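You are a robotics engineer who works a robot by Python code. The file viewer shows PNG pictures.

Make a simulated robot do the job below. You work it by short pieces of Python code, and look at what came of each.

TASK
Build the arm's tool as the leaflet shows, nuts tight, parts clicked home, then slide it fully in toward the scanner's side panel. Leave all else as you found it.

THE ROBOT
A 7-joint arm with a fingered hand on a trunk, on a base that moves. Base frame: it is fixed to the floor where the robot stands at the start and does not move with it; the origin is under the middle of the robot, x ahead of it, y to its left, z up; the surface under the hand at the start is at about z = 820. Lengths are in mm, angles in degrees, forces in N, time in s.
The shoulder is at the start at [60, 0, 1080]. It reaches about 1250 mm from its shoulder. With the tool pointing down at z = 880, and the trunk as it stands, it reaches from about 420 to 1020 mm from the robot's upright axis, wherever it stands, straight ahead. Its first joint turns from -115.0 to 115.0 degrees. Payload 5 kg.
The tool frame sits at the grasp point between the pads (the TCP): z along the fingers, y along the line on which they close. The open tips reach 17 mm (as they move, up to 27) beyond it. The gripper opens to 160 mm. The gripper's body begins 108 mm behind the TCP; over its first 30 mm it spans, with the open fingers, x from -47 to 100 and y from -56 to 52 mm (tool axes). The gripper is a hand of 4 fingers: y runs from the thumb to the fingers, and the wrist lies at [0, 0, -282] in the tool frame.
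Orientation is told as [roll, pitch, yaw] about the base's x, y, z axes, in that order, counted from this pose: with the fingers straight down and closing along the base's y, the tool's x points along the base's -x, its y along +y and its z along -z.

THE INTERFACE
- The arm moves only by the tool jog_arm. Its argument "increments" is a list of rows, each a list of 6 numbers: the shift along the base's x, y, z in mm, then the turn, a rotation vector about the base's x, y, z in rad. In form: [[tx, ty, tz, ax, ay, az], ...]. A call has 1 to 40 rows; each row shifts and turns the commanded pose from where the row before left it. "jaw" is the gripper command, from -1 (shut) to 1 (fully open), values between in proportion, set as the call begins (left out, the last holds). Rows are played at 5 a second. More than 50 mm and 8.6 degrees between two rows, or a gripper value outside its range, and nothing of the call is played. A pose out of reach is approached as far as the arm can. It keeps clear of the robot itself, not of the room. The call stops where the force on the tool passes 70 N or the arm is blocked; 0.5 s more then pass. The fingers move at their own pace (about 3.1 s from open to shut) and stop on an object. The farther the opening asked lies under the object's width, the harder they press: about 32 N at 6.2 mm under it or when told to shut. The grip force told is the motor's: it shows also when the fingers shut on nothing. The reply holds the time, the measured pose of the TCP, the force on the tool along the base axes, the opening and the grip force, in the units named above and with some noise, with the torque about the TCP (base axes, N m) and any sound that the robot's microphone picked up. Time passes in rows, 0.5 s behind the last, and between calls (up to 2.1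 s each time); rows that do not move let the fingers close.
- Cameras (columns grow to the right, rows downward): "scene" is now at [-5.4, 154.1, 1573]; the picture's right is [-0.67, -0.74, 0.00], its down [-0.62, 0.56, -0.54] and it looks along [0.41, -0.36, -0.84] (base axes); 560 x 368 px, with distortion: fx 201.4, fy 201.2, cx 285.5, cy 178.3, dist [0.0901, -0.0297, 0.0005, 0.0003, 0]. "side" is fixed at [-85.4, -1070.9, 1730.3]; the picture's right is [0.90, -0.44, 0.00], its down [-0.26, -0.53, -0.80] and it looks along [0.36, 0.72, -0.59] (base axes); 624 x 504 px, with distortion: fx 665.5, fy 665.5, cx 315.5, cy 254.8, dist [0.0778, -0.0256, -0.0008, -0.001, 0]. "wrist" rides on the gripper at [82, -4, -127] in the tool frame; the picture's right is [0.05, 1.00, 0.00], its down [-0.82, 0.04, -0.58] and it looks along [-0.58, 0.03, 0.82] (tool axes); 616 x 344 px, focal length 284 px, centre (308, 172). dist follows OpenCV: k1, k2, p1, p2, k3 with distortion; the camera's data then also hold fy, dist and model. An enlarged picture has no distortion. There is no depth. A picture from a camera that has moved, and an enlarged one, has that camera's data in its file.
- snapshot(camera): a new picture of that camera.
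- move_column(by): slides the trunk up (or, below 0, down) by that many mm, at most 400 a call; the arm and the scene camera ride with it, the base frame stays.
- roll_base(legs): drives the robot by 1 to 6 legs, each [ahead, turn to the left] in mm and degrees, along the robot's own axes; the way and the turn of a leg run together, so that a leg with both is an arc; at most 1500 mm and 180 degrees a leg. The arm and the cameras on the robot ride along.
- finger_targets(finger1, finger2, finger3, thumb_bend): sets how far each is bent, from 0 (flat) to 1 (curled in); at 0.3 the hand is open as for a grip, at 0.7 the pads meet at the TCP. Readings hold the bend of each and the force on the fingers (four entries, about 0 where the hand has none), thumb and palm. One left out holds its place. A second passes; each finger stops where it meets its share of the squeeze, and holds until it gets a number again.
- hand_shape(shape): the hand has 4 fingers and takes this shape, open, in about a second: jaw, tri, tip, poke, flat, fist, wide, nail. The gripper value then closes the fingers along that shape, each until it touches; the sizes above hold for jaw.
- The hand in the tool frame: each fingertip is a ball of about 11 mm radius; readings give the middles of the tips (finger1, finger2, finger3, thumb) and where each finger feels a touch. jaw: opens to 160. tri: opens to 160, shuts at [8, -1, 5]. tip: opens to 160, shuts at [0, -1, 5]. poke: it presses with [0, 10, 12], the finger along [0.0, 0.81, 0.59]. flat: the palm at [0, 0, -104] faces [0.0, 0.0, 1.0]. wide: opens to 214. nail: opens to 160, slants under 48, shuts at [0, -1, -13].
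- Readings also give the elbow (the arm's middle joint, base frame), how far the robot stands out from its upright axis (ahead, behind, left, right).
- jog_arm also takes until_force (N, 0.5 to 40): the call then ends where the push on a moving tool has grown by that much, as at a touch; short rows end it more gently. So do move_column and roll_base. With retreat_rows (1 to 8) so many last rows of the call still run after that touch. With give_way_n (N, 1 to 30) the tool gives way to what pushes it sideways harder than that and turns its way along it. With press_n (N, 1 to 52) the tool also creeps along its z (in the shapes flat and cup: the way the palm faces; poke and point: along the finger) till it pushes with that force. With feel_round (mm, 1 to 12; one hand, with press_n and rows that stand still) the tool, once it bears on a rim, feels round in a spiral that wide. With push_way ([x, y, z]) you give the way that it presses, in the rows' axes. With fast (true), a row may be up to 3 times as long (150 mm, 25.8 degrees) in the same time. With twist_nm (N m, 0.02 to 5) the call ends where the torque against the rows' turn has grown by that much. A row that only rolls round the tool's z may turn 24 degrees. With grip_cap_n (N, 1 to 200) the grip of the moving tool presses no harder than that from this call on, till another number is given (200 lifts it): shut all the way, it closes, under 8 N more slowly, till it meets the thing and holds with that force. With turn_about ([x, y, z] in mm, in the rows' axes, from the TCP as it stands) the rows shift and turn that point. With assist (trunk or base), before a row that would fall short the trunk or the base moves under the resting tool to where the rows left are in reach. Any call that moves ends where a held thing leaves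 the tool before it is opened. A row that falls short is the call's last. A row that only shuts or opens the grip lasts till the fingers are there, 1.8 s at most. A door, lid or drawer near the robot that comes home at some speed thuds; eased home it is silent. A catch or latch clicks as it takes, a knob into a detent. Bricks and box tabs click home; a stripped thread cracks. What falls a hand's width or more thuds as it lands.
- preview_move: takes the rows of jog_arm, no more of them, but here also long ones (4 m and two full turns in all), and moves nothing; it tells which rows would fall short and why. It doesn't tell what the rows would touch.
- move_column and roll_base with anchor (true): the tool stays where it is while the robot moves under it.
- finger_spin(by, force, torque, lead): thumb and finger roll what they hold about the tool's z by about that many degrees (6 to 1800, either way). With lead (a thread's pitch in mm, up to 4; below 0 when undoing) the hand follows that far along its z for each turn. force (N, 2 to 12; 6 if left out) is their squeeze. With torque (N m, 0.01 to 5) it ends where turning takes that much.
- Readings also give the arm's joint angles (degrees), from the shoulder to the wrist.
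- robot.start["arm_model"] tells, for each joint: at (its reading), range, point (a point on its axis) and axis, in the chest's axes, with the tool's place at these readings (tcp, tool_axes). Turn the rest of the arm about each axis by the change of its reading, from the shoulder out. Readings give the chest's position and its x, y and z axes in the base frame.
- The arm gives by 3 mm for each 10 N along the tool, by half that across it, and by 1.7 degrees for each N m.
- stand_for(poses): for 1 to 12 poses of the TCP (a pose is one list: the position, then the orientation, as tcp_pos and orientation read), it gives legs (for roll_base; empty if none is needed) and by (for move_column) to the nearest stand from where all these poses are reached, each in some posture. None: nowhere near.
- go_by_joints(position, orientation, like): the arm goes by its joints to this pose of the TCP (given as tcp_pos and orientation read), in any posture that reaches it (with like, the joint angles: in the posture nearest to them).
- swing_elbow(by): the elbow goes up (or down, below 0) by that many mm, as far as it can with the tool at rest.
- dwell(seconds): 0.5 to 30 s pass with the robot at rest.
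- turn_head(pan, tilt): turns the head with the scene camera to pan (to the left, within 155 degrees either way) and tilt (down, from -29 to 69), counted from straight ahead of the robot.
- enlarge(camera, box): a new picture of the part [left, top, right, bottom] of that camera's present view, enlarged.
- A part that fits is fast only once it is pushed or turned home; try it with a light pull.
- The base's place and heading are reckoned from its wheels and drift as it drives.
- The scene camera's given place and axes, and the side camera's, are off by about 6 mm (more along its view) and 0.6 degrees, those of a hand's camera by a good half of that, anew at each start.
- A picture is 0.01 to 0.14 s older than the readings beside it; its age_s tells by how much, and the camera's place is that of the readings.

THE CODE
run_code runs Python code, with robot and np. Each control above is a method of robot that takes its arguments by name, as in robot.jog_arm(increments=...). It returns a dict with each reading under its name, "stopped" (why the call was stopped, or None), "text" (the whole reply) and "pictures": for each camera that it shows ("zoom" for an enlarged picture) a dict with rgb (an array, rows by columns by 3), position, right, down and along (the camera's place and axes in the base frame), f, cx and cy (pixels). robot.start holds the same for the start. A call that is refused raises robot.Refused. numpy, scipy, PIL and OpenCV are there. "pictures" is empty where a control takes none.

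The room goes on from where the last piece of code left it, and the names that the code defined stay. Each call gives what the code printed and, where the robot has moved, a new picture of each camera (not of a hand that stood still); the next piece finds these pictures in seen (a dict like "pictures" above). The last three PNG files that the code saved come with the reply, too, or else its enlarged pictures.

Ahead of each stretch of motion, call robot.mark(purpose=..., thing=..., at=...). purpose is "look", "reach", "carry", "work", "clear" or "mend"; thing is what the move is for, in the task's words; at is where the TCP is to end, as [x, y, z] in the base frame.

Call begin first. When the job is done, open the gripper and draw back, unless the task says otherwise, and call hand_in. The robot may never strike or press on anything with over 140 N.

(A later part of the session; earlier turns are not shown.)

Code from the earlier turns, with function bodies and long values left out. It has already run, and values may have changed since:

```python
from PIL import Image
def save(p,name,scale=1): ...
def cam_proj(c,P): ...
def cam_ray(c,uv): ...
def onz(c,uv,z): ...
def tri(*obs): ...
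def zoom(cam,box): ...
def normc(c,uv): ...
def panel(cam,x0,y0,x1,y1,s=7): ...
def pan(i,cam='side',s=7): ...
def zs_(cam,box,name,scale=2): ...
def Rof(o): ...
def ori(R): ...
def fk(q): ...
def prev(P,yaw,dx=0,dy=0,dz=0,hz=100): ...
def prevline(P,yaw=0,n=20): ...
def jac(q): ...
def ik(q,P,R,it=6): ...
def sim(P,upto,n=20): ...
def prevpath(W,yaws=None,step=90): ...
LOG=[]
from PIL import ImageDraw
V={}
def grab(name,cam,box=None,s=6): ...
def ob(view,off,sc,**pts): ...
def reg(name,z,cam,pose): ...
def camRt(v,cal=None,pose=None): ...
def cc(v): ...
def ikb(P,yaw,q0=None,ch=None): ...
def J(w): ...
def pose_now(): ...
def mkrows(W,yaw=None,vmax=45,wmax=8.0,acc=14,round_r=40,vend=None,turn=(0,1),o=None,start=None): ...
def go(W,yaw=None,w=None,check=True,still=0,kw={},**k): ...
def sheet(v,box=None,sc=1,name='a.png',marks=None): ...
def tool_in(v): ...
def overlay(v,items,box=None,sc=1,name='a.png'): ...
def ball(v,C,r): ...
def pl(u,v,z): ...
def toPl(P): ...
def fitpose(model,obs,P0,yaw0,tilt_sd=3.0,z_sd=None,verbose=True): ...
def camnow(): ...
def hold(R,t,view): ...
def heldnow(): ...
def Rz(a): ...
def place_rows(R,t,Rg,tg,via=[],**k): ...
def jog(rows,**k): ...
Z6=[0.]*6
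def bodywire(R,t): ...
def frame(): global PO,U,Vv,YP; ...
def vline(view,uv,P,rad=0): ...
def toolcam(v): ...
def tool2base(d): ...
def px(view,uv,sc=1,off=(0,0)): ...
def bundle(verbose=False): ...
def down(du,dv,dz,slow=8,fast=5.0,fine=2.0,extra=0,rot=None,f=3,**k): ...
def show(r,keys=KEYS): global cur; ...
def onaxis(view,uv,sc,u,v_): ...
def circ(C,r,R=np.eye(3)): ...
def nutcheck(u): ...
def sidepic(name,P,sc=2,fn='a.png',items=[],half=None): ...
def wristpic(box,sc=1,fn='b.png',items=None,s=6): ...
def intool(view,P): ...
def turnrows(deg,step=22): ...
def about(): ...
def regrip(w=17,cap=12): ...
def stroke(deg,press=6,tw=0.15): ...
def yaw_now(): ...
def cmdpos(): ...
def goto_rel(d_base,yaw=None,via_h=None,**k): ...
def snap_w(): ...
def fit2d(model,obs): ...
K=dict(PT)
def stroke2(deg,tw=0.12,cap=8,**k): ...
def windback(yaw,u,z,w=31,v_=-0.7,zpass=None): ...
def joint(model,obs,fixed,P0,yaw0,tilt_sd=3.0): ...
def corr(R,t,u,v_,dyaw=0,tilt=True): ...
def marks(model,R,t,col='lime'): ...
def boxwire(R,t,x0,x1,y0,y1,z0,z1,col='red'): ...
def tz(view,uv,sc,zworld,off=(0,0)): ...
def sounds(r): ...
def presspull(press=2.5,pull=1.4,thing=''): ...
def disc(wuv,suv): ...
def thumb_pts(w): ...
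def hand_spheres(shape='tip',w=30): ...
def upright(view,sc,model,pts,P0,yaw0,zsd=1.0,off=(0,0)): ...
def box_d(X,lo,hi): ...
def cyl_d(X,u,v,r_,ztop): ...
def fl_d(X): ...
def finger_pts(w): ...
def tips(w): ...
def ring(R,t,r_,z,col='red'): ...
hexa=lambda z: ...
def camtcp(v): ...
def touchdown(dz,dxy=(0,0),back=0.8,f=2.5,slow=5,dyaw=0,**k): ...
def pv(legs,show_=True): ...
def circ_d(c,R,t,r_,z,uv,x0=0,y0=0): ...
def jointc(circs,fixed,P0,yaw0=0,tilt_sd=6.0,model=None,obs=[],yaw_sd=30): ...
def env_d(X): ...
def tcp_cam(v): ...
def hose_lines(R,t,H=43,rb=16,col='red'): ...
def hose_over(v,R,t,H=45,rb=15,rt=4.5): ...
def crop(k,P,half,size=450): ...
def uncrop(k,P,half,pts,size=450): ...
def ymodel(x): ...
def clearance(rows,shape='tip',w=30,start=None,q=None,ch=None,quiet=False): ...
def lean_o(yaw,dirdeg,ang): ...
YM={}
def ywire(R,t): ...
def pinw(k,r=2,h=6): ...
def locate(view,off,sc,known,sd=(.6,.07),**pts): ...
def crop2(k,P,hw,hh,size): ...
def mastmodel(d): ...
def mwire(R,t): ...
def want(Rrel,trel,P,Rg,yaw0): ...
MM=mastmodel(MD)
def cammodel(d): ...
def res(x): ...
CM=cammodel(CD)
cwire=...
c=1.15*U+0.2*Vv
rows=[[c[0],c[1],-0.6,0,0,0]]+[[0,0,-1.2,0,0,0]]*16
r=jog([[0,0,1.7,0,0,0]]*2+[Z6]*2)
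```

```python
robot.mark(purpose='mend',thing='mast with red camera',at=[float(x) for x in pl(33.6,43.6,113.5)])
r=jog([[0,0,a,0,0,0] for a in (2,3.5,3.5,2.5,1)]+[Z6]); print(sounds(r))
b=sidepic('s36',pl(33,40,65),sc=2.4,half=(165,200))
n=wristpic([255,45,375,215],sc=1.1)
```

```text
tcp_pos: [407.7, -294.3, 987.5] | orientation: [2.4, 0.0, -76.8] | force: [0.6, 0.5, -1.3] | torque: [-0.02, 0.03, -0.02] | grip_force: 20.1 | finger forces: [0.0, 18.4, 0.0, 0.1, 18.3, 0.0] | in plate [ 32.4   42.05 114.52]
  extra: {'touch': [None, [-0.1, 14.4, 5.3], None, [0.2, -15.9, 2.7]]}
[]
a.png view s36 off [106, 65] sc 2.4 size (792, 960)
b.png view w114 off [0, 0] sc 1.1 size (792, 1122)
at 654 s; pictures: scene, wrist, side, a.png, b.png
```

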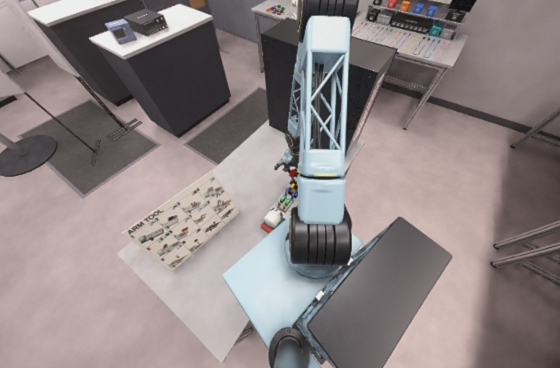

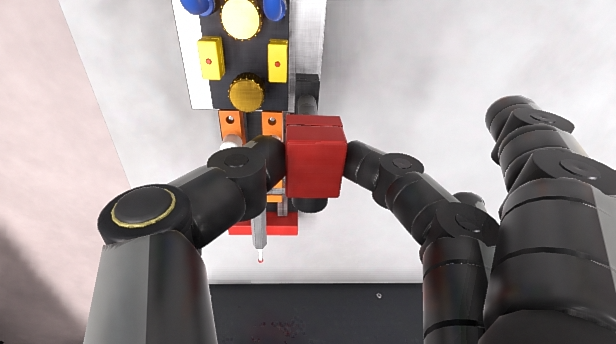

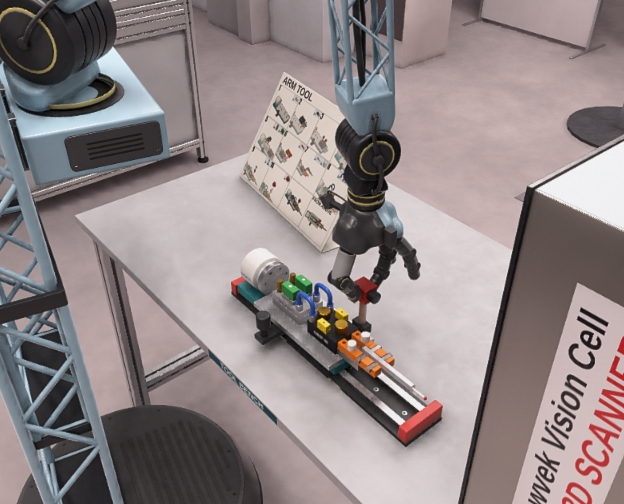

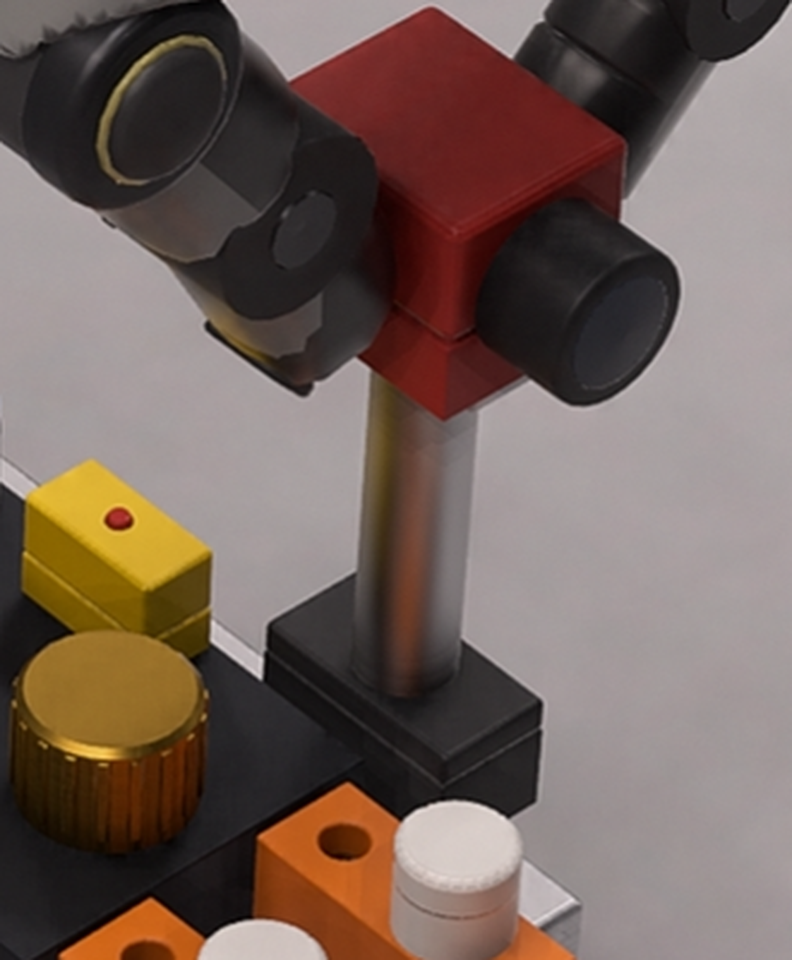

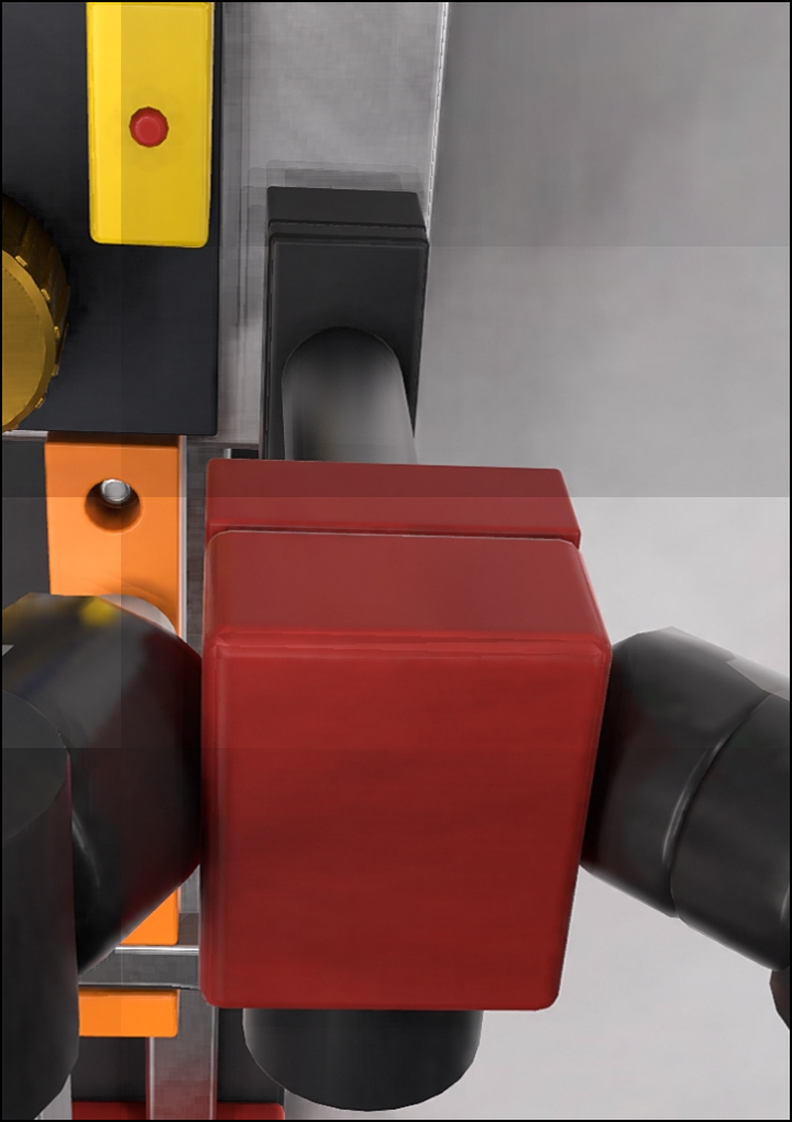

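```python
AMD={k:v for k,v in MM.items()}; AMD.update({'c'+k:(v[0],v[1],v[2]+77.6) for k,v in CM.items()})
for k,p in YM.items(): K['yF_'+k]=pl(1.1+p[0],21.8+p[1],30.1+p[2])
WOB={'brN':(268,187),'brF':(417,193),'trN':(270,235),'trF':(427,241),'cbrN':(209,461),'cbrF':(560,470),'ctrN':(211,639),'ctrF':(606,646),'ctfN':(204,1003),'ctfF':(556,1004)}
obs=[('w114',(0,0),1.1,WOB),
('s36',(106,65),2.4,{'ctrF':(431,8),'ctfF':(626,142),'ctfN':(458,236),'cbfN':(445,420),'tfF':(542,702),'tfN':(445,761),'trN':(268,624),'bfF':(536,801)})]
fixed=[('w114',(0,0),1.1,{'ledF':(148,128),'q_cFF':(217,434),'q_dF':(115,490),'yF_tfN':(91,241),'yF_tfF':(206,245)}),('s36',(106,65),2.4,{'ledF':(118,515)})]
R,t=joint(AMD,obs,fixed,pl(33,43,15),YP,tilt_sd=4)
print('top',toPl(t+R@[0,0,95]),'tcp',toPl(cur['tcp_pos']))
print(corr(R,t,33.2,44.0))
def awire(R,t): return mwire(R,t)[:2]+cwire(R,t+R@[0,0,77.6])
overlay('s36',awire(R,t),box=[106,65,436,465],sc=2.4,name='a.png')
# the same fit for the earlier picture, seated after the pop
obs0=[('w112',(0,0),1.1,{'brN':(272,193),'brF':(422,199),'trN':(274,239),'trF':(431,245),'cbrN':(210,462),'cbrF':(561,472),'ctrN':(211,639),'ctrF':(606,647),'ctfN':(203,1006),'ctfF':(556,1008)}),
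('s33',(118,117),3,{'ctrF':(442,218),'ctfF':(685,388),'ctfN':(474,505),'cbfN':(462,735)}),('s34',(110,96),2.6,{'tfF':(577,706)})]
fixed0=[('w112',(0,0),1.1,{'ledF':(138,172),'q_cFF':(211,488),'q_dF':(103,546),'yF_tfN':(79,291),'yF_tfF':(201,295)})]
R0_,t0_=joint(AMD,obs0,fixed0,pl(33,44,0),YP,tilt_sd=4); print('top',toPl(t0_+R0_@[0,0,95]))
```

```text
in plate [32.65 43.21 15.  ] dyaw 0.47 tilt [0.27 0.48] sd [0.11 0.13 0.13 0.1  0.09 0.17] cam [ 1.38  0.28 -1.5 ]
 res {'w114:ctfN': [4.0, -0.3]}
top [ 33.26  43.89 109.99] tcp [ 32.4   42.05 114.52]
(np.float64(0.5526103802825943), np.float64(0.7908737165217516), array([-0.  , -0.01, -0.01]), [1.188071771235002, 0.020798694153370434, -99.52238203205036])
a.png view s36 off [106, 65] sc 2.4 size (792, 960)
in plate [33.12 44.    0.34] dyaw 0.48 tilt [0.03 0.05] sd [0.16 0.17 0.15 0.12 0.11 0.19] cam [0.39 0.09 0.33]
 res {}
top [33.19 44.07 95.34]
at 654 s; pictures: a.png
```

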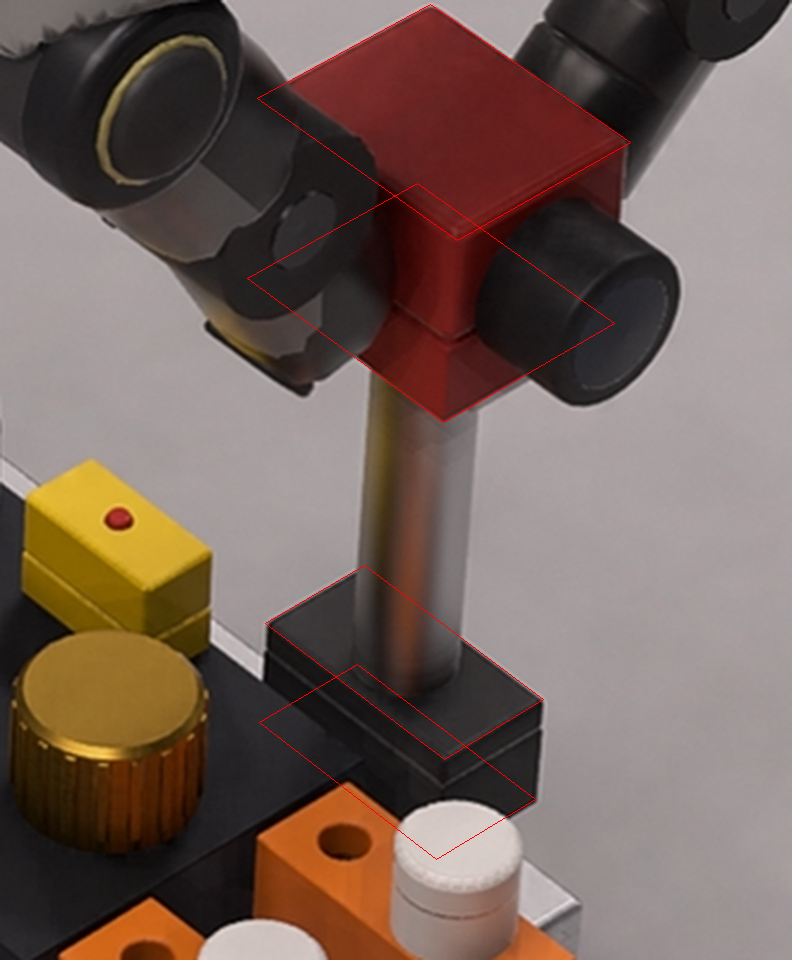

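```python
robot.mark(purpose='mend',thing='mast with red camera',at=[float(x) for x in pl(32.4,42.2,102)])
r=jog([[0,0,-1.55,0,0,0]]*8,until_force=3); print(sounds(r))
b=sidepic('s37',pl(33,40,65),sc=2.4,half=(165,200))
n=wristpic([255,45,375,215],sc=1.1)
```

```text
tcp_pos: [409.1, -294.3, 973.9] | orientation: [2.4, 0.0, -76.8] | force: [0.3, 0.4, -0.6] | torque: [0.02, -0.03, 0.02] | grip_force: 19.9 | finger forces: [0.0, 18.4, 0.0, 0.0, 18.3, 0.1] | in plate [ 32.72  43.41 100.92]
  extra: {'touch': [None, [0.2, 14.8, 6.2], None, [0.4, -14.8, 2.4]]}
[]
a.png view s37 off [106, 65] sc 2.4 size (792, 960)
b.png view w115 off [0, 0] sc 1.1 size (792, 1122)
at 656 s; pictures: scene, wrist, side, a.png, b.png
```

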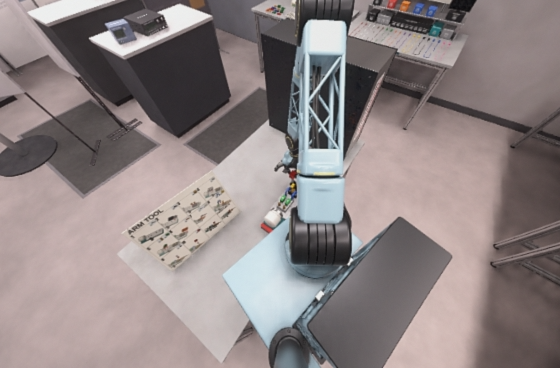

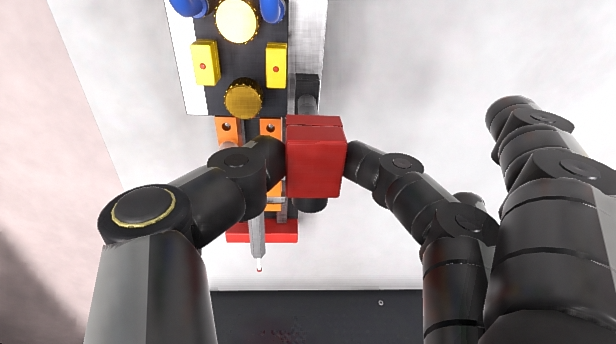

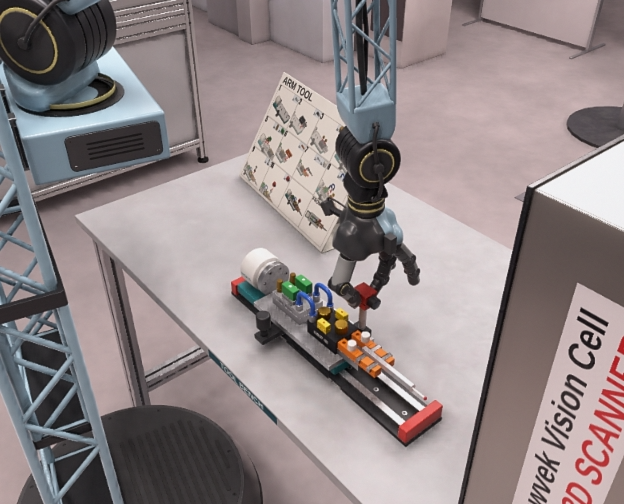

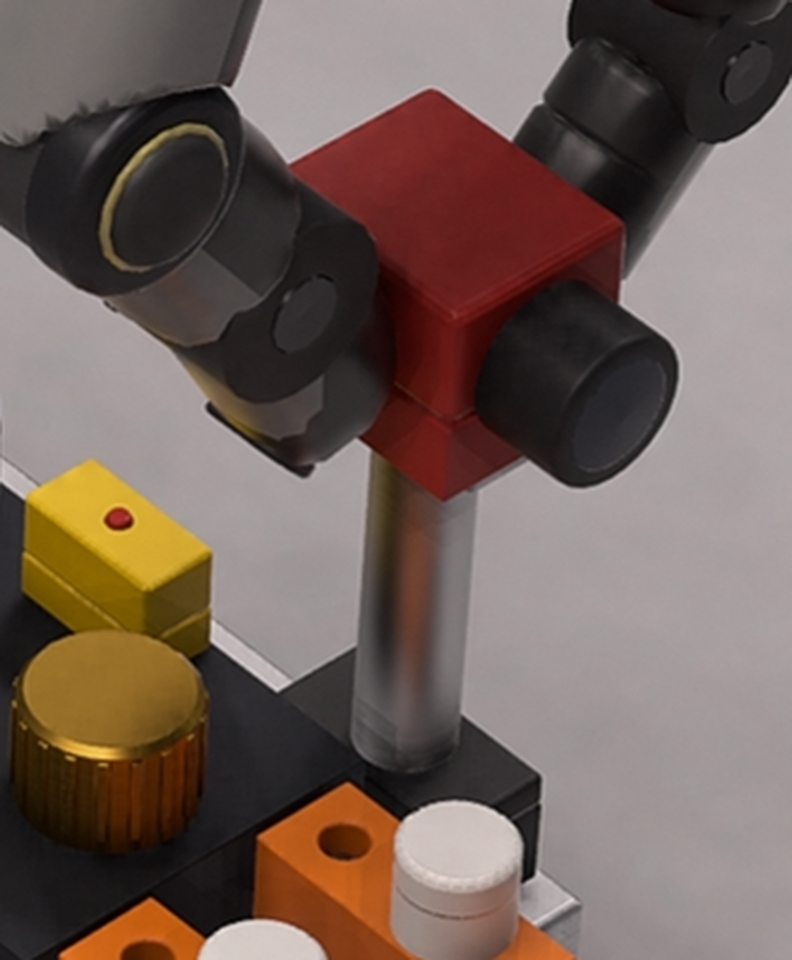

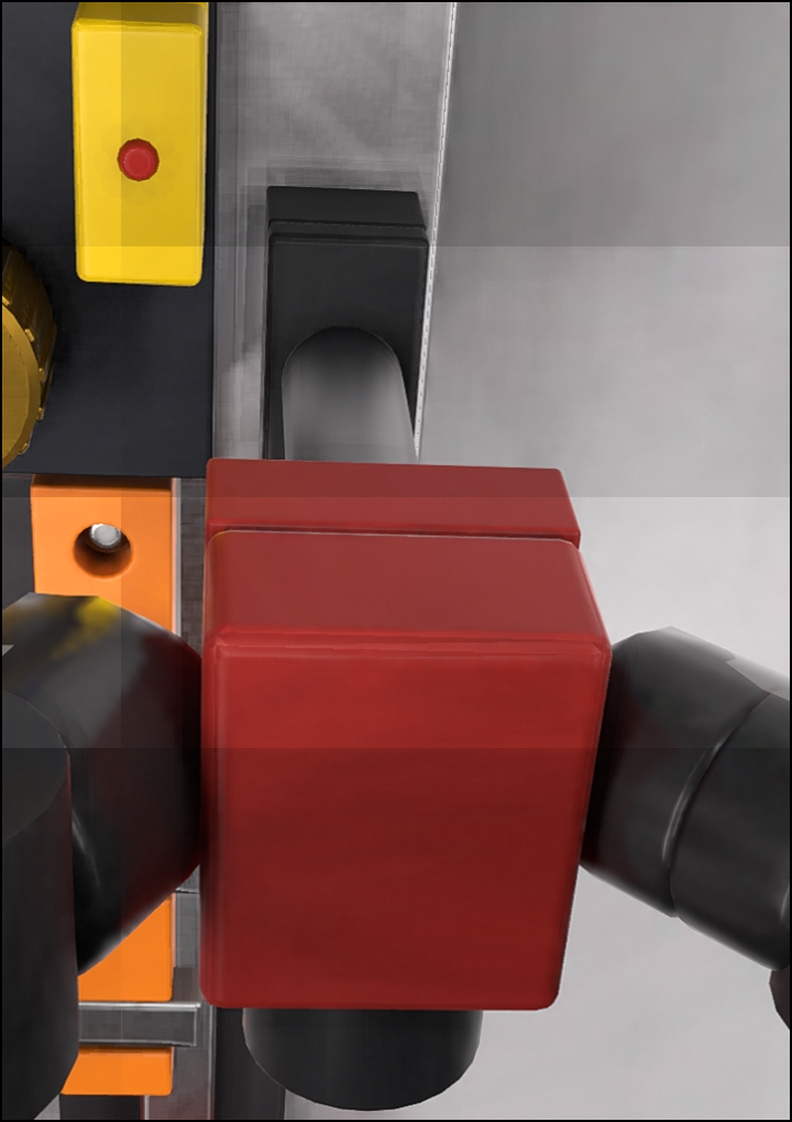

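```python
obs=[('w115',(0,0),1.1,WOB),
('s37',(106,65),2.4,{'ctrF':(431,90),'ctfF':(624,223),'ctfN':(457,317),'cbfN':(444,501),'tfF':(540,775),'bfF':(535,874)})]
fixed=[('w115',(0,0),1.1,{'ledF':(138,161),'q_cFF':(211,477),'q_dF':(104,535),'yF_tfN':(80,279),'yF_tfF':(201,283)}),('s37',(106,65),2.4,{'ledF':(118,515)})]
R,t=joint(AMD,obs,fixed,pl(33,43,2),YP,tilt_sd=4)
print('top',toPl(t+R@[0,0,95]),'tcp',toPl(cur['tcp_pos']))
```

```text
in plate [32.97 43.51  2.17] dyaw 0.52 tilt [0.32 0.5 ] sd [0.13 0.15 0.14 0.11 0.1  0.18] cam [ 2.22 -0.29 -0.33]
 res {}
top [33.66 44.2  97.17] tcp [ 32.72  43.41 100.92]
at 656 s; pictures: none, as the robot has not moved
```

```python
du,dv,rv,ab=corr(R,t,33.12,44.0,dyaw=0.48); rv=rv*0.85; print(du,dv,np.degrees(rv))
c=0.85*(du*U+dv*Vv)
robot.mark(purpose='mend',thing='mast with red camera',at=[float(x) for x in pl(32.4,43.4,98.5)])
rows=[[c[0],c[1],-0.3,*rv]]+[[0,0,-0.7,0,0,0]]*9
r=jog(rows,until_force=9,turn_about=ab); print(sounds(r))
b=sidepic('s38',pl(33,40,65),sc=2.4,half=(165,200),items=awire(Rz(YP),pl(33.2,44,0.2)))
n=wristpic([255,45,375,215],sc=1.1)
```

```text
0.15496419125443595 0.4947570706439208 [-0.27 -0.43 -0.03]
tcp_pos: [409.4, -294.9, 972.3] | orientation: [2.8, -0.4, -76.9] | force: [-1.1, -0.4, 3.0] | torque: [-0.03, -0.02, 0.01] | grip_force: 20.4 | finger forces: [0.0, 18.7, 0.0, 0.0, 19.1, 0.0] | in plate [33.37 43.57 99.32]
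STOPPED: stopped in row 10: the force on the tool changed by as much as was asked; the commanded po
  extra: {'touch': [None, [0.2, 14.8, 6.6], None, [-1.0, -15.2, 4.1]]}
[]
a.png view s38 off [106, 65] sc 2.4 size (792, 960)
b.png view w116 off [0, 0] sc 1.1 size (792, 1122)
at 658 s; pictures: scene, wrist, side, a.png, b.png
```

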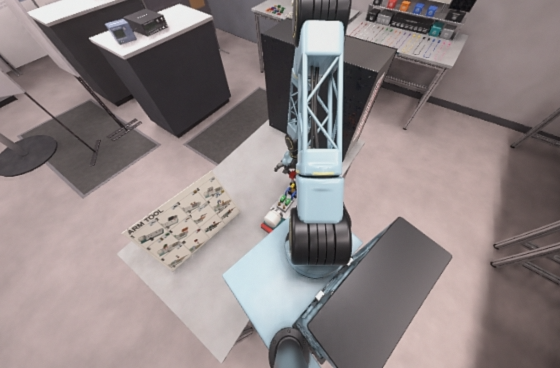

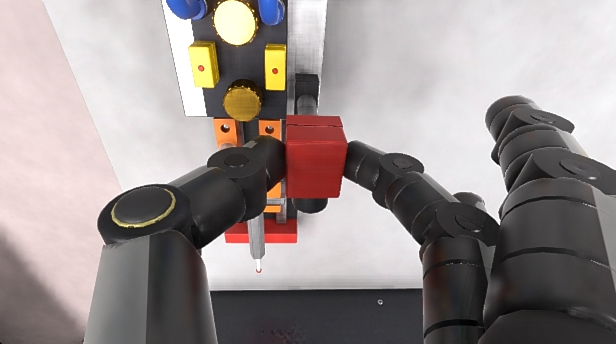

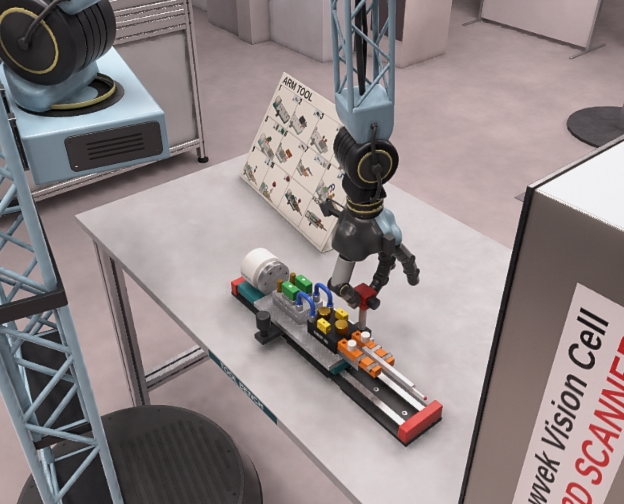

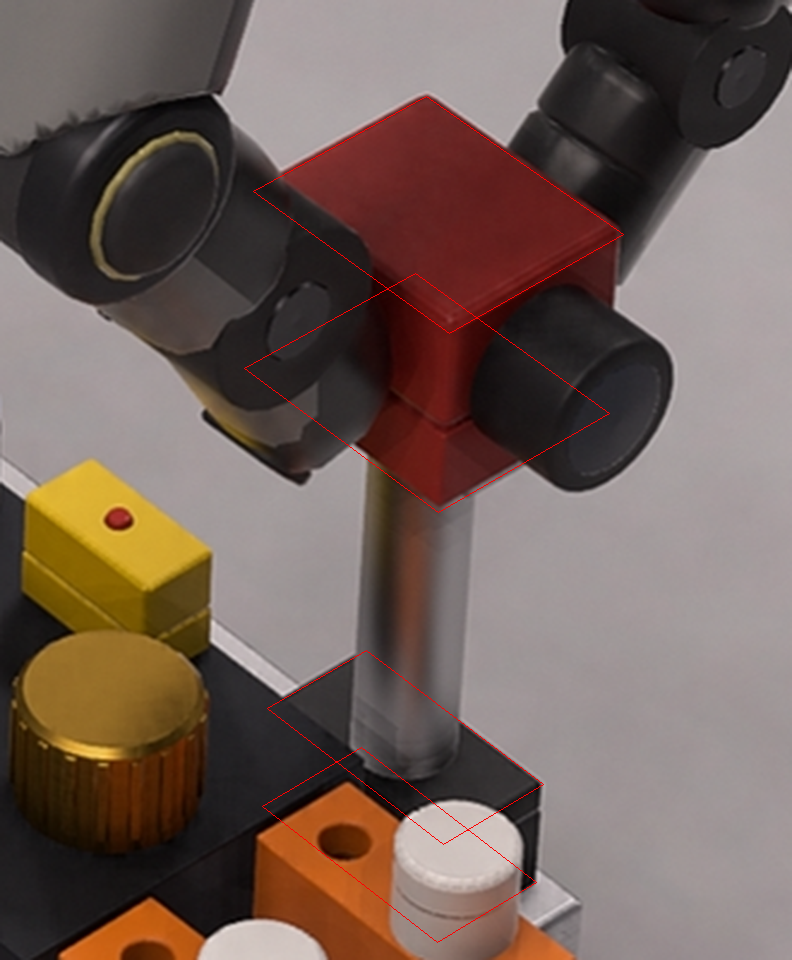

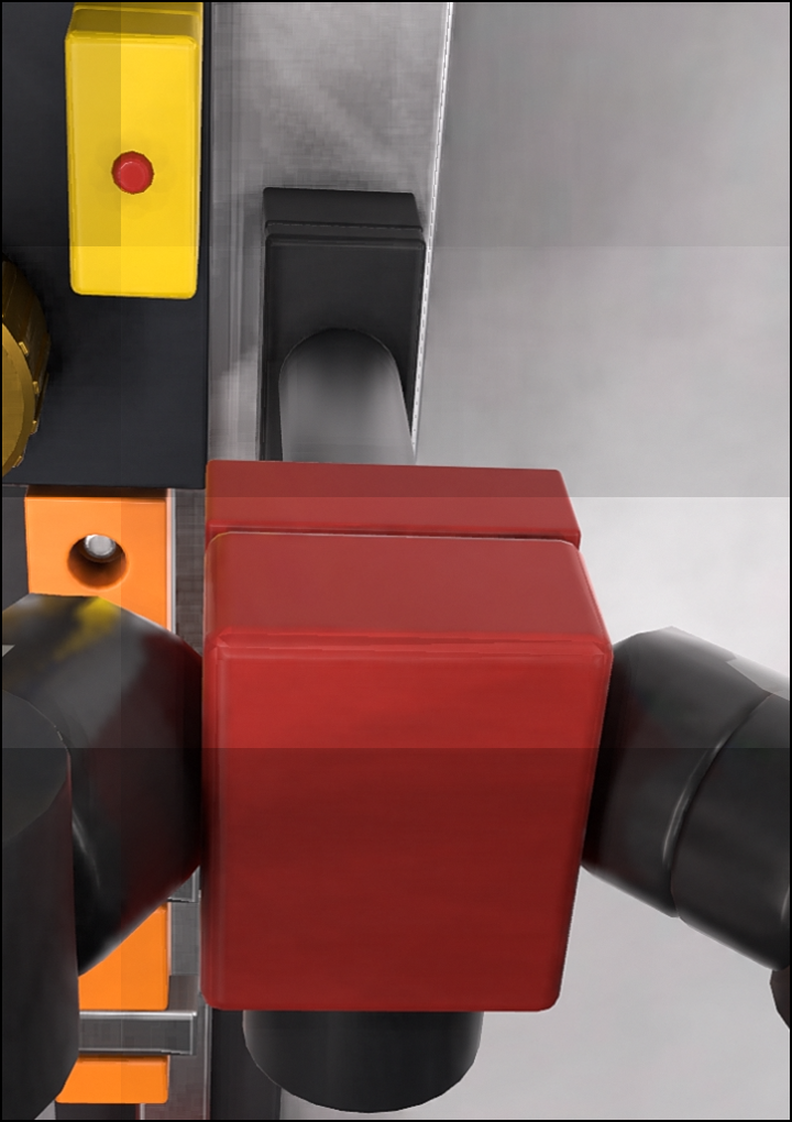

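```python
robot.mark(purpose='mend',thing='mast with red camera',at=[float(x) for x in pl(33.3,43.6,98.5)])
r=jog([[0,0,-0.9,0,0,0]]*7,until_force=11); print(sounds(r))
```

```text
tcp_pos: [409.2, -294.9, 972.5] | orientation: [2.8, -0.4, -76.9] | force: [-0.1, 0.2, 2.6] | torque: [-0.03, 0.03, -0.01] | grip_force: 19.8 | finger forces: [0.1, 18.3, 0.1, 0.0, 18.3, 0.0] | in plate [33.32 43.37 99.52]
STOPPED: stopped in row 7: the force on the tool changed by as much as was asked; the commanded pos
  extra: {'touch': [None, [0.3, 13.3, 5.8], None, [0.7, -16.6, 3.4]]}
[]
at 660 s; pictures: scene, wrist, side
```

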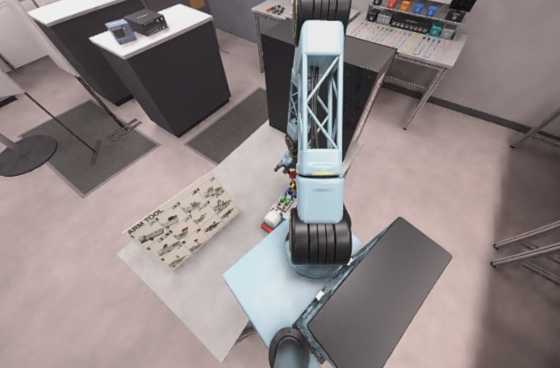

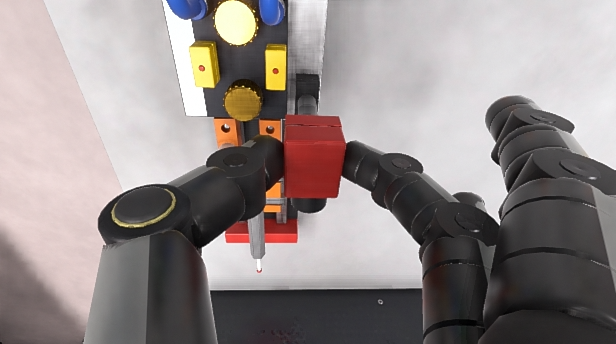

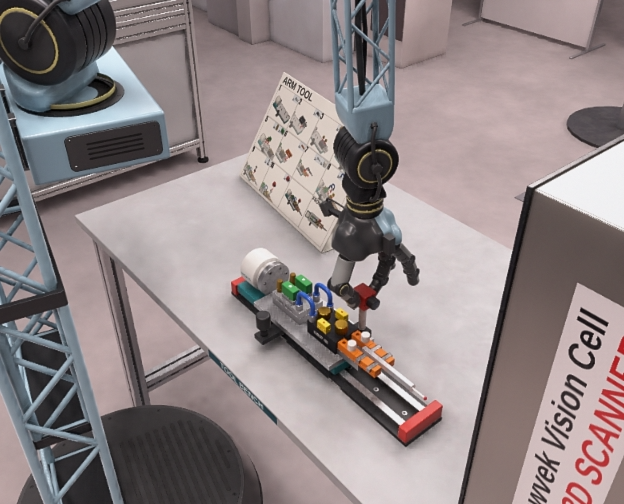

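```python
b=sidepic('s39',pl(33,40,65),sc=2.4,half=(165,200))
n=wristpic([255,45,375,215],sc=1.1)
I=Image.new('RGB',(1400,700))
for i,k in enumerate(['s29','s34','s35','s37','s38','s39']):
    uv=cam_proj(cc(k),pl(46,48,10))[0]; im=Image.fromarray(V[k]['rgb']).crop([int(round(uv[0]-32)),int(round(uv[1]-40)),int(round(uv[0]-32))+58,int(round(uv[1]-40))+58]).resize((348,348),Image.LANCZOS)
    d=ImageDraw.Draw(im); q=(cam_proj(cc(k),K['M_tfF'])[0]-[int(round(uv[0]-32)),int(round(uv[1]-40))])*6; d.line([q[0]-15,q[1],q[0]+15,q[1]],fill='red'); d.line([q[0],q[1]-15,q[0],q[1]+15],fill='red'); d.text((5,5),k,fill='yellow')
    I.paste(im,((i%4)*350,(i//4)*350))
I.save('c.png')
```

```text
a.png view s39 off [106, 65] sc 2.4 size (792, 960)
b.png view w117 off [0, 0] sc 1.1 size (792, 1122)
at 660 s; pictures: a.png, b.png, c.png
```

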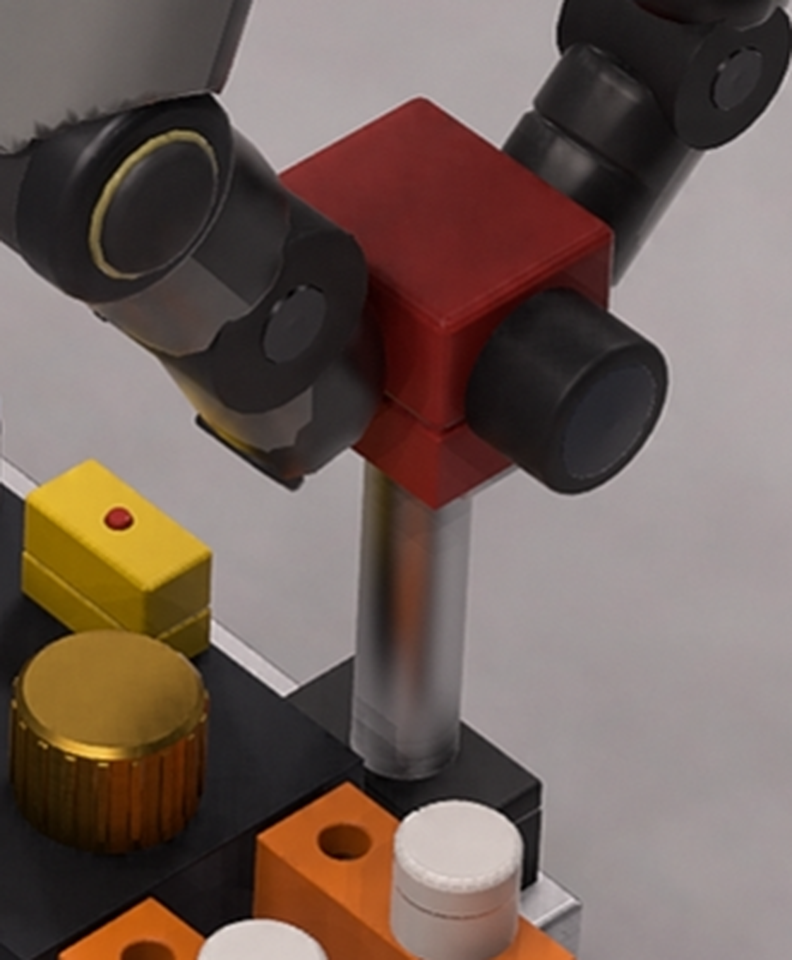

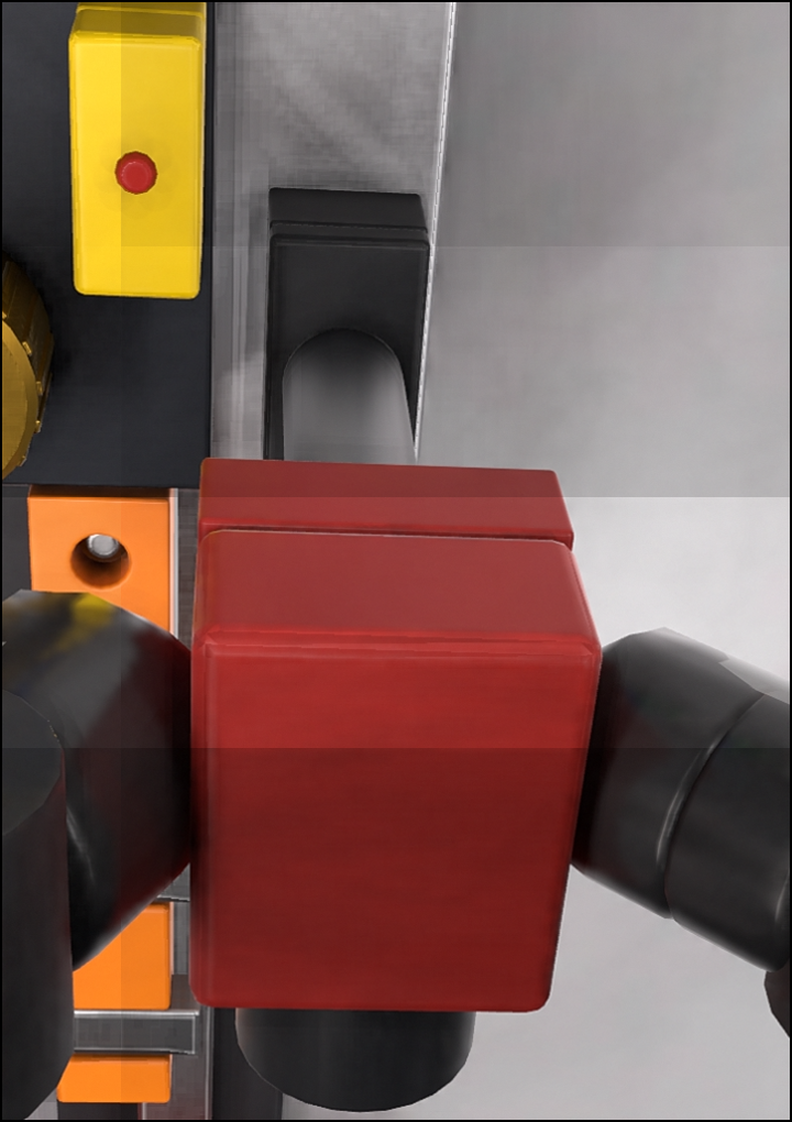

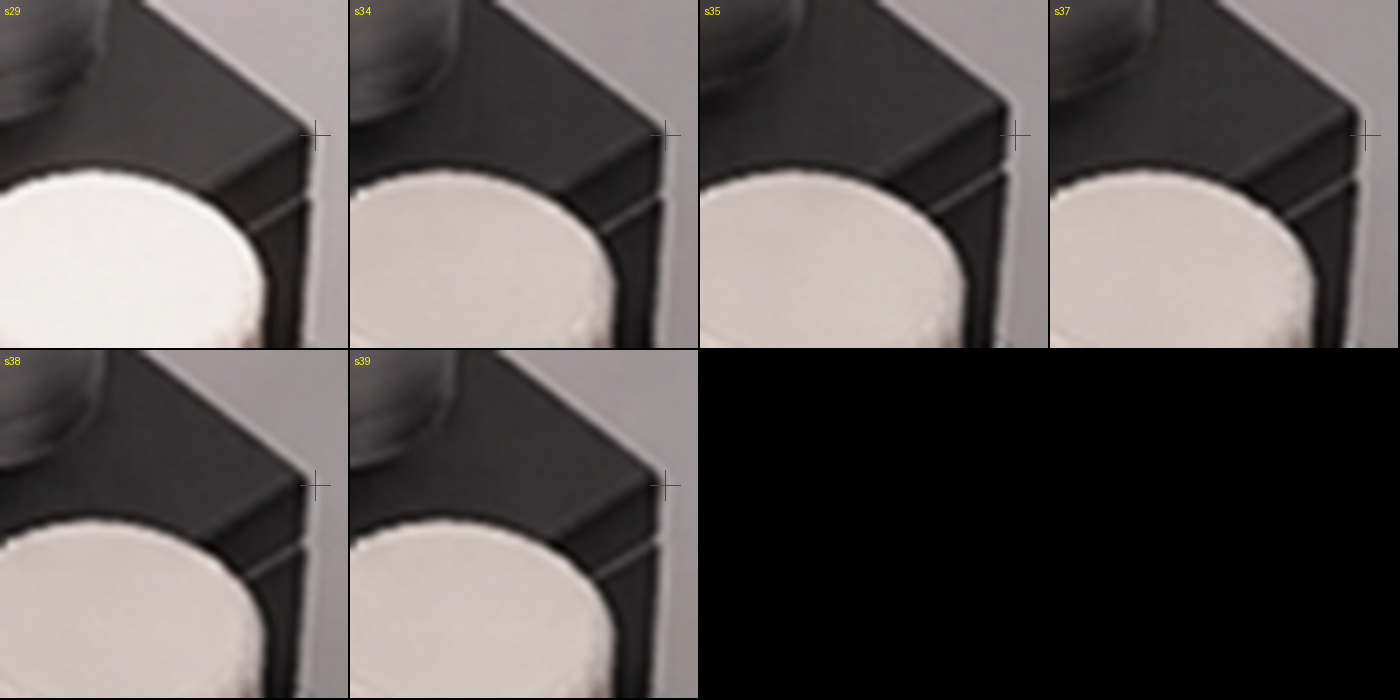

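```python
obs=[('w116',(0,0),1.1,{'brN':(265,188),'brF':(414,194),'trN':(267,235),'trF':(424,241),'cbrN':(209,462),'cbrF':(560,471),'ctrN':(211,641),'ctrF':(607,648),'ctfN':(204,1005),'ctfF':(556,1006)}),
('s38',(106,65),2.4,{'ctrF':(426,96),'ctfF':(618,229),'ctfN':(452,322),'cbfN':(440,507),'tfF':(540,781),'bfF':(535,880)})]
fixed=[('w116',(0,0),1.1,{'ledF':(132,173),'q_cFF':(207,488),'q_dF':(98,546),'yF_tfN':(73,291),'yF_tfF':(195,296)}),('s38',(106,65),2.4,{'ledF':(118,515)})]
R,t=joint(AMD,obs,fixed,pl(33,43,2),YP,tilt_sd=4); print('top',toPl(t+R@[0,0,95]))
obs=[('w117',(0,0),1.1,{'brN':(270,188),'brF':(419,195),'trN':(272,235),'trF':(428,242),'cbrN':(202,459),'cbrF':(554,471),'ctrN':(200,638),'ctrF':(596,649),'ctfN':(194,1001),'ctfF':(545,1007)}),
('s39',(106,65),2.4,{'ctrF':(421,98),'ctfF':(613,231),'ctfN':(446,325),'cbfN':(436,510),'tfF':(541,781),'bfF':(536,880)})]
fixed=[('w117',(0,0),1.1,{'ledF':(136,173),'q_cFF':(210,487),'q_dF':(101,545),'yF_tfN':(77,291),'yF_tfF':(199,296)}),('s39',(106,65),2.4,{'ledF':(118,515)})]
R,t=joint(AMD,obs,fixed,pl(33,43,2),YP,tilt_sd=4); print('top',toPl(t+R@[0,0,95]))
for r_ in LOG:
    if r_.get('heard'): 
        i=LOG.index(r_); print(r_['clock'],r_['heard'],r_['force'],(r_.get('stopped') or '')[:20],'| prev',LOG[i-1]['force'],(LOG[i-1].get('stopped') or '')[:20],toPl(LOG[i-1]['tcp_pos'])[2]-toPl(r_['tcp_pos'])[2])
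```

```text
in plate [32.75 43.86  0.58] dyaw 0.41 tilt [-0.02  0.29] sd [0.13 0.15 0.14 0.11 0.1  0.18] cam [ 1.19  0.29 -0.52]
 res {}
top [32.82 44.33 95.58]
in plate [32.83 44.03  0.59] dyaw 0.30 tilt [ 0.07 -0.33] sd [0.13 0.15 0.14 0.11 0.1  0.18] cam [ 1.36  0.34 -0.42]
 res {'s39:ctfN': [-0.6, 1.4]}
top [32.83 43.47 95.59]
320.4 snap [1.3, 0.3, 0.9] stopped in row 13: t | prev [-0.4, -0.9, -1.1]  29.100000000000023
342.0 snap [-0.1, -1.2, 3.2] stopped in row 7: th | prev [1.1, -1.2, -2.3] stopped in row 9: th 3.2999999999999545
363.5 snap [1.1, 1.9, 11.2]  | prev [0.0, -0.6, -1.0]  22.200000000000045
383.5 snap [1.9, -3.0, 7.9]  | prev [0.3, -0.6, 0.7]  25.5
474.5 snap [0.1, 2.3, -3.9] stopped in row 7: th | prev [0.9, 0.0, -0.8]  6.600000000000023
492.9 snap [0.9, -0.5, 2.4] stopped in row 13: t | prev [-0.7, 0.1, 0.0]  14.200000000000045
524.1 snap [-1.5, 0.2, 16.2]  | prev [-0.6, 2.0, 2.9] stopped in row 13: t 2.6000000000000227
544.8 snap [0.8, 0.3, 3.6] stopped in row 14: t | prev [-0.5, -0.1, 0.3]  11.699999999999932
562.6 snap [0.3, 0.3, 2.9] stopped in row 15: t | prev [1.2, 0.0, 0.2]  9.700000000000045
582.0 snap [-1.9, -1.9, 3.2] stopped in row 14: t | prev [0.9, -0.5, -0.3]  7.899999999999977
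610.9 snap [0.8, 1.3, 2.4] stopped in row 15: t | prev [0.1, 0.1, -1.1]  12.400000000000091
630.5 snap [-0.5, 0.4, 3.5] stopped in row 17: t | prev [0.5, 0.1, -0.3]  14.600000000000023
651.6 snap, pop [-0.5, 0.5, 3.4] stopped in row 16: t | prev [0.2, -0.6, -1.6]  12.200000000000045
at 660 s; pictures: none, as the robot has not moved
```

```python
robot.mark(purpose='mend',thing='mast with red camera',at=[float(x) for x in pl(33.3,43.6,132)])
r=jog([[0,0,a,0,0,0] for a in (1.2,1.2,1.2,1.5,3,4.8,4.8,4.8,4.8,4,2.2)],until_force=7); print(sounds(r))
b=sidepic('s40',pl(33,40,80),sc=2.4,half=(165,200))
n=wristpic([255,35,375,215],sc=1.1)
```

```text
tcp_pos: [408.3, -294.0, 1005.0] | orientation: [2.8, -0.4, -76.9] | force: [-0.2, 0.0, -1.2] | torque: [0.01, 0.02, -0.02] | grip_force: 19.8 | finger forces: [0.0, 17.6, 0.1, 0.1, 17.9, 0.0] | in plate [ 32.24  42.7  132.02]
  extra: {'touch': [None, [0.6, 13.5, 6.3], None, [0.6, -15.5, 4.1]]}
[]
a.png view s40 off [103, 63] sc 2.4 size (792, 960)
b.png view w118 off [0, 0] sc 1.1 size (792, 1188)
at 663 s; pictures: scene, wrist, side, a.png, b.png
```

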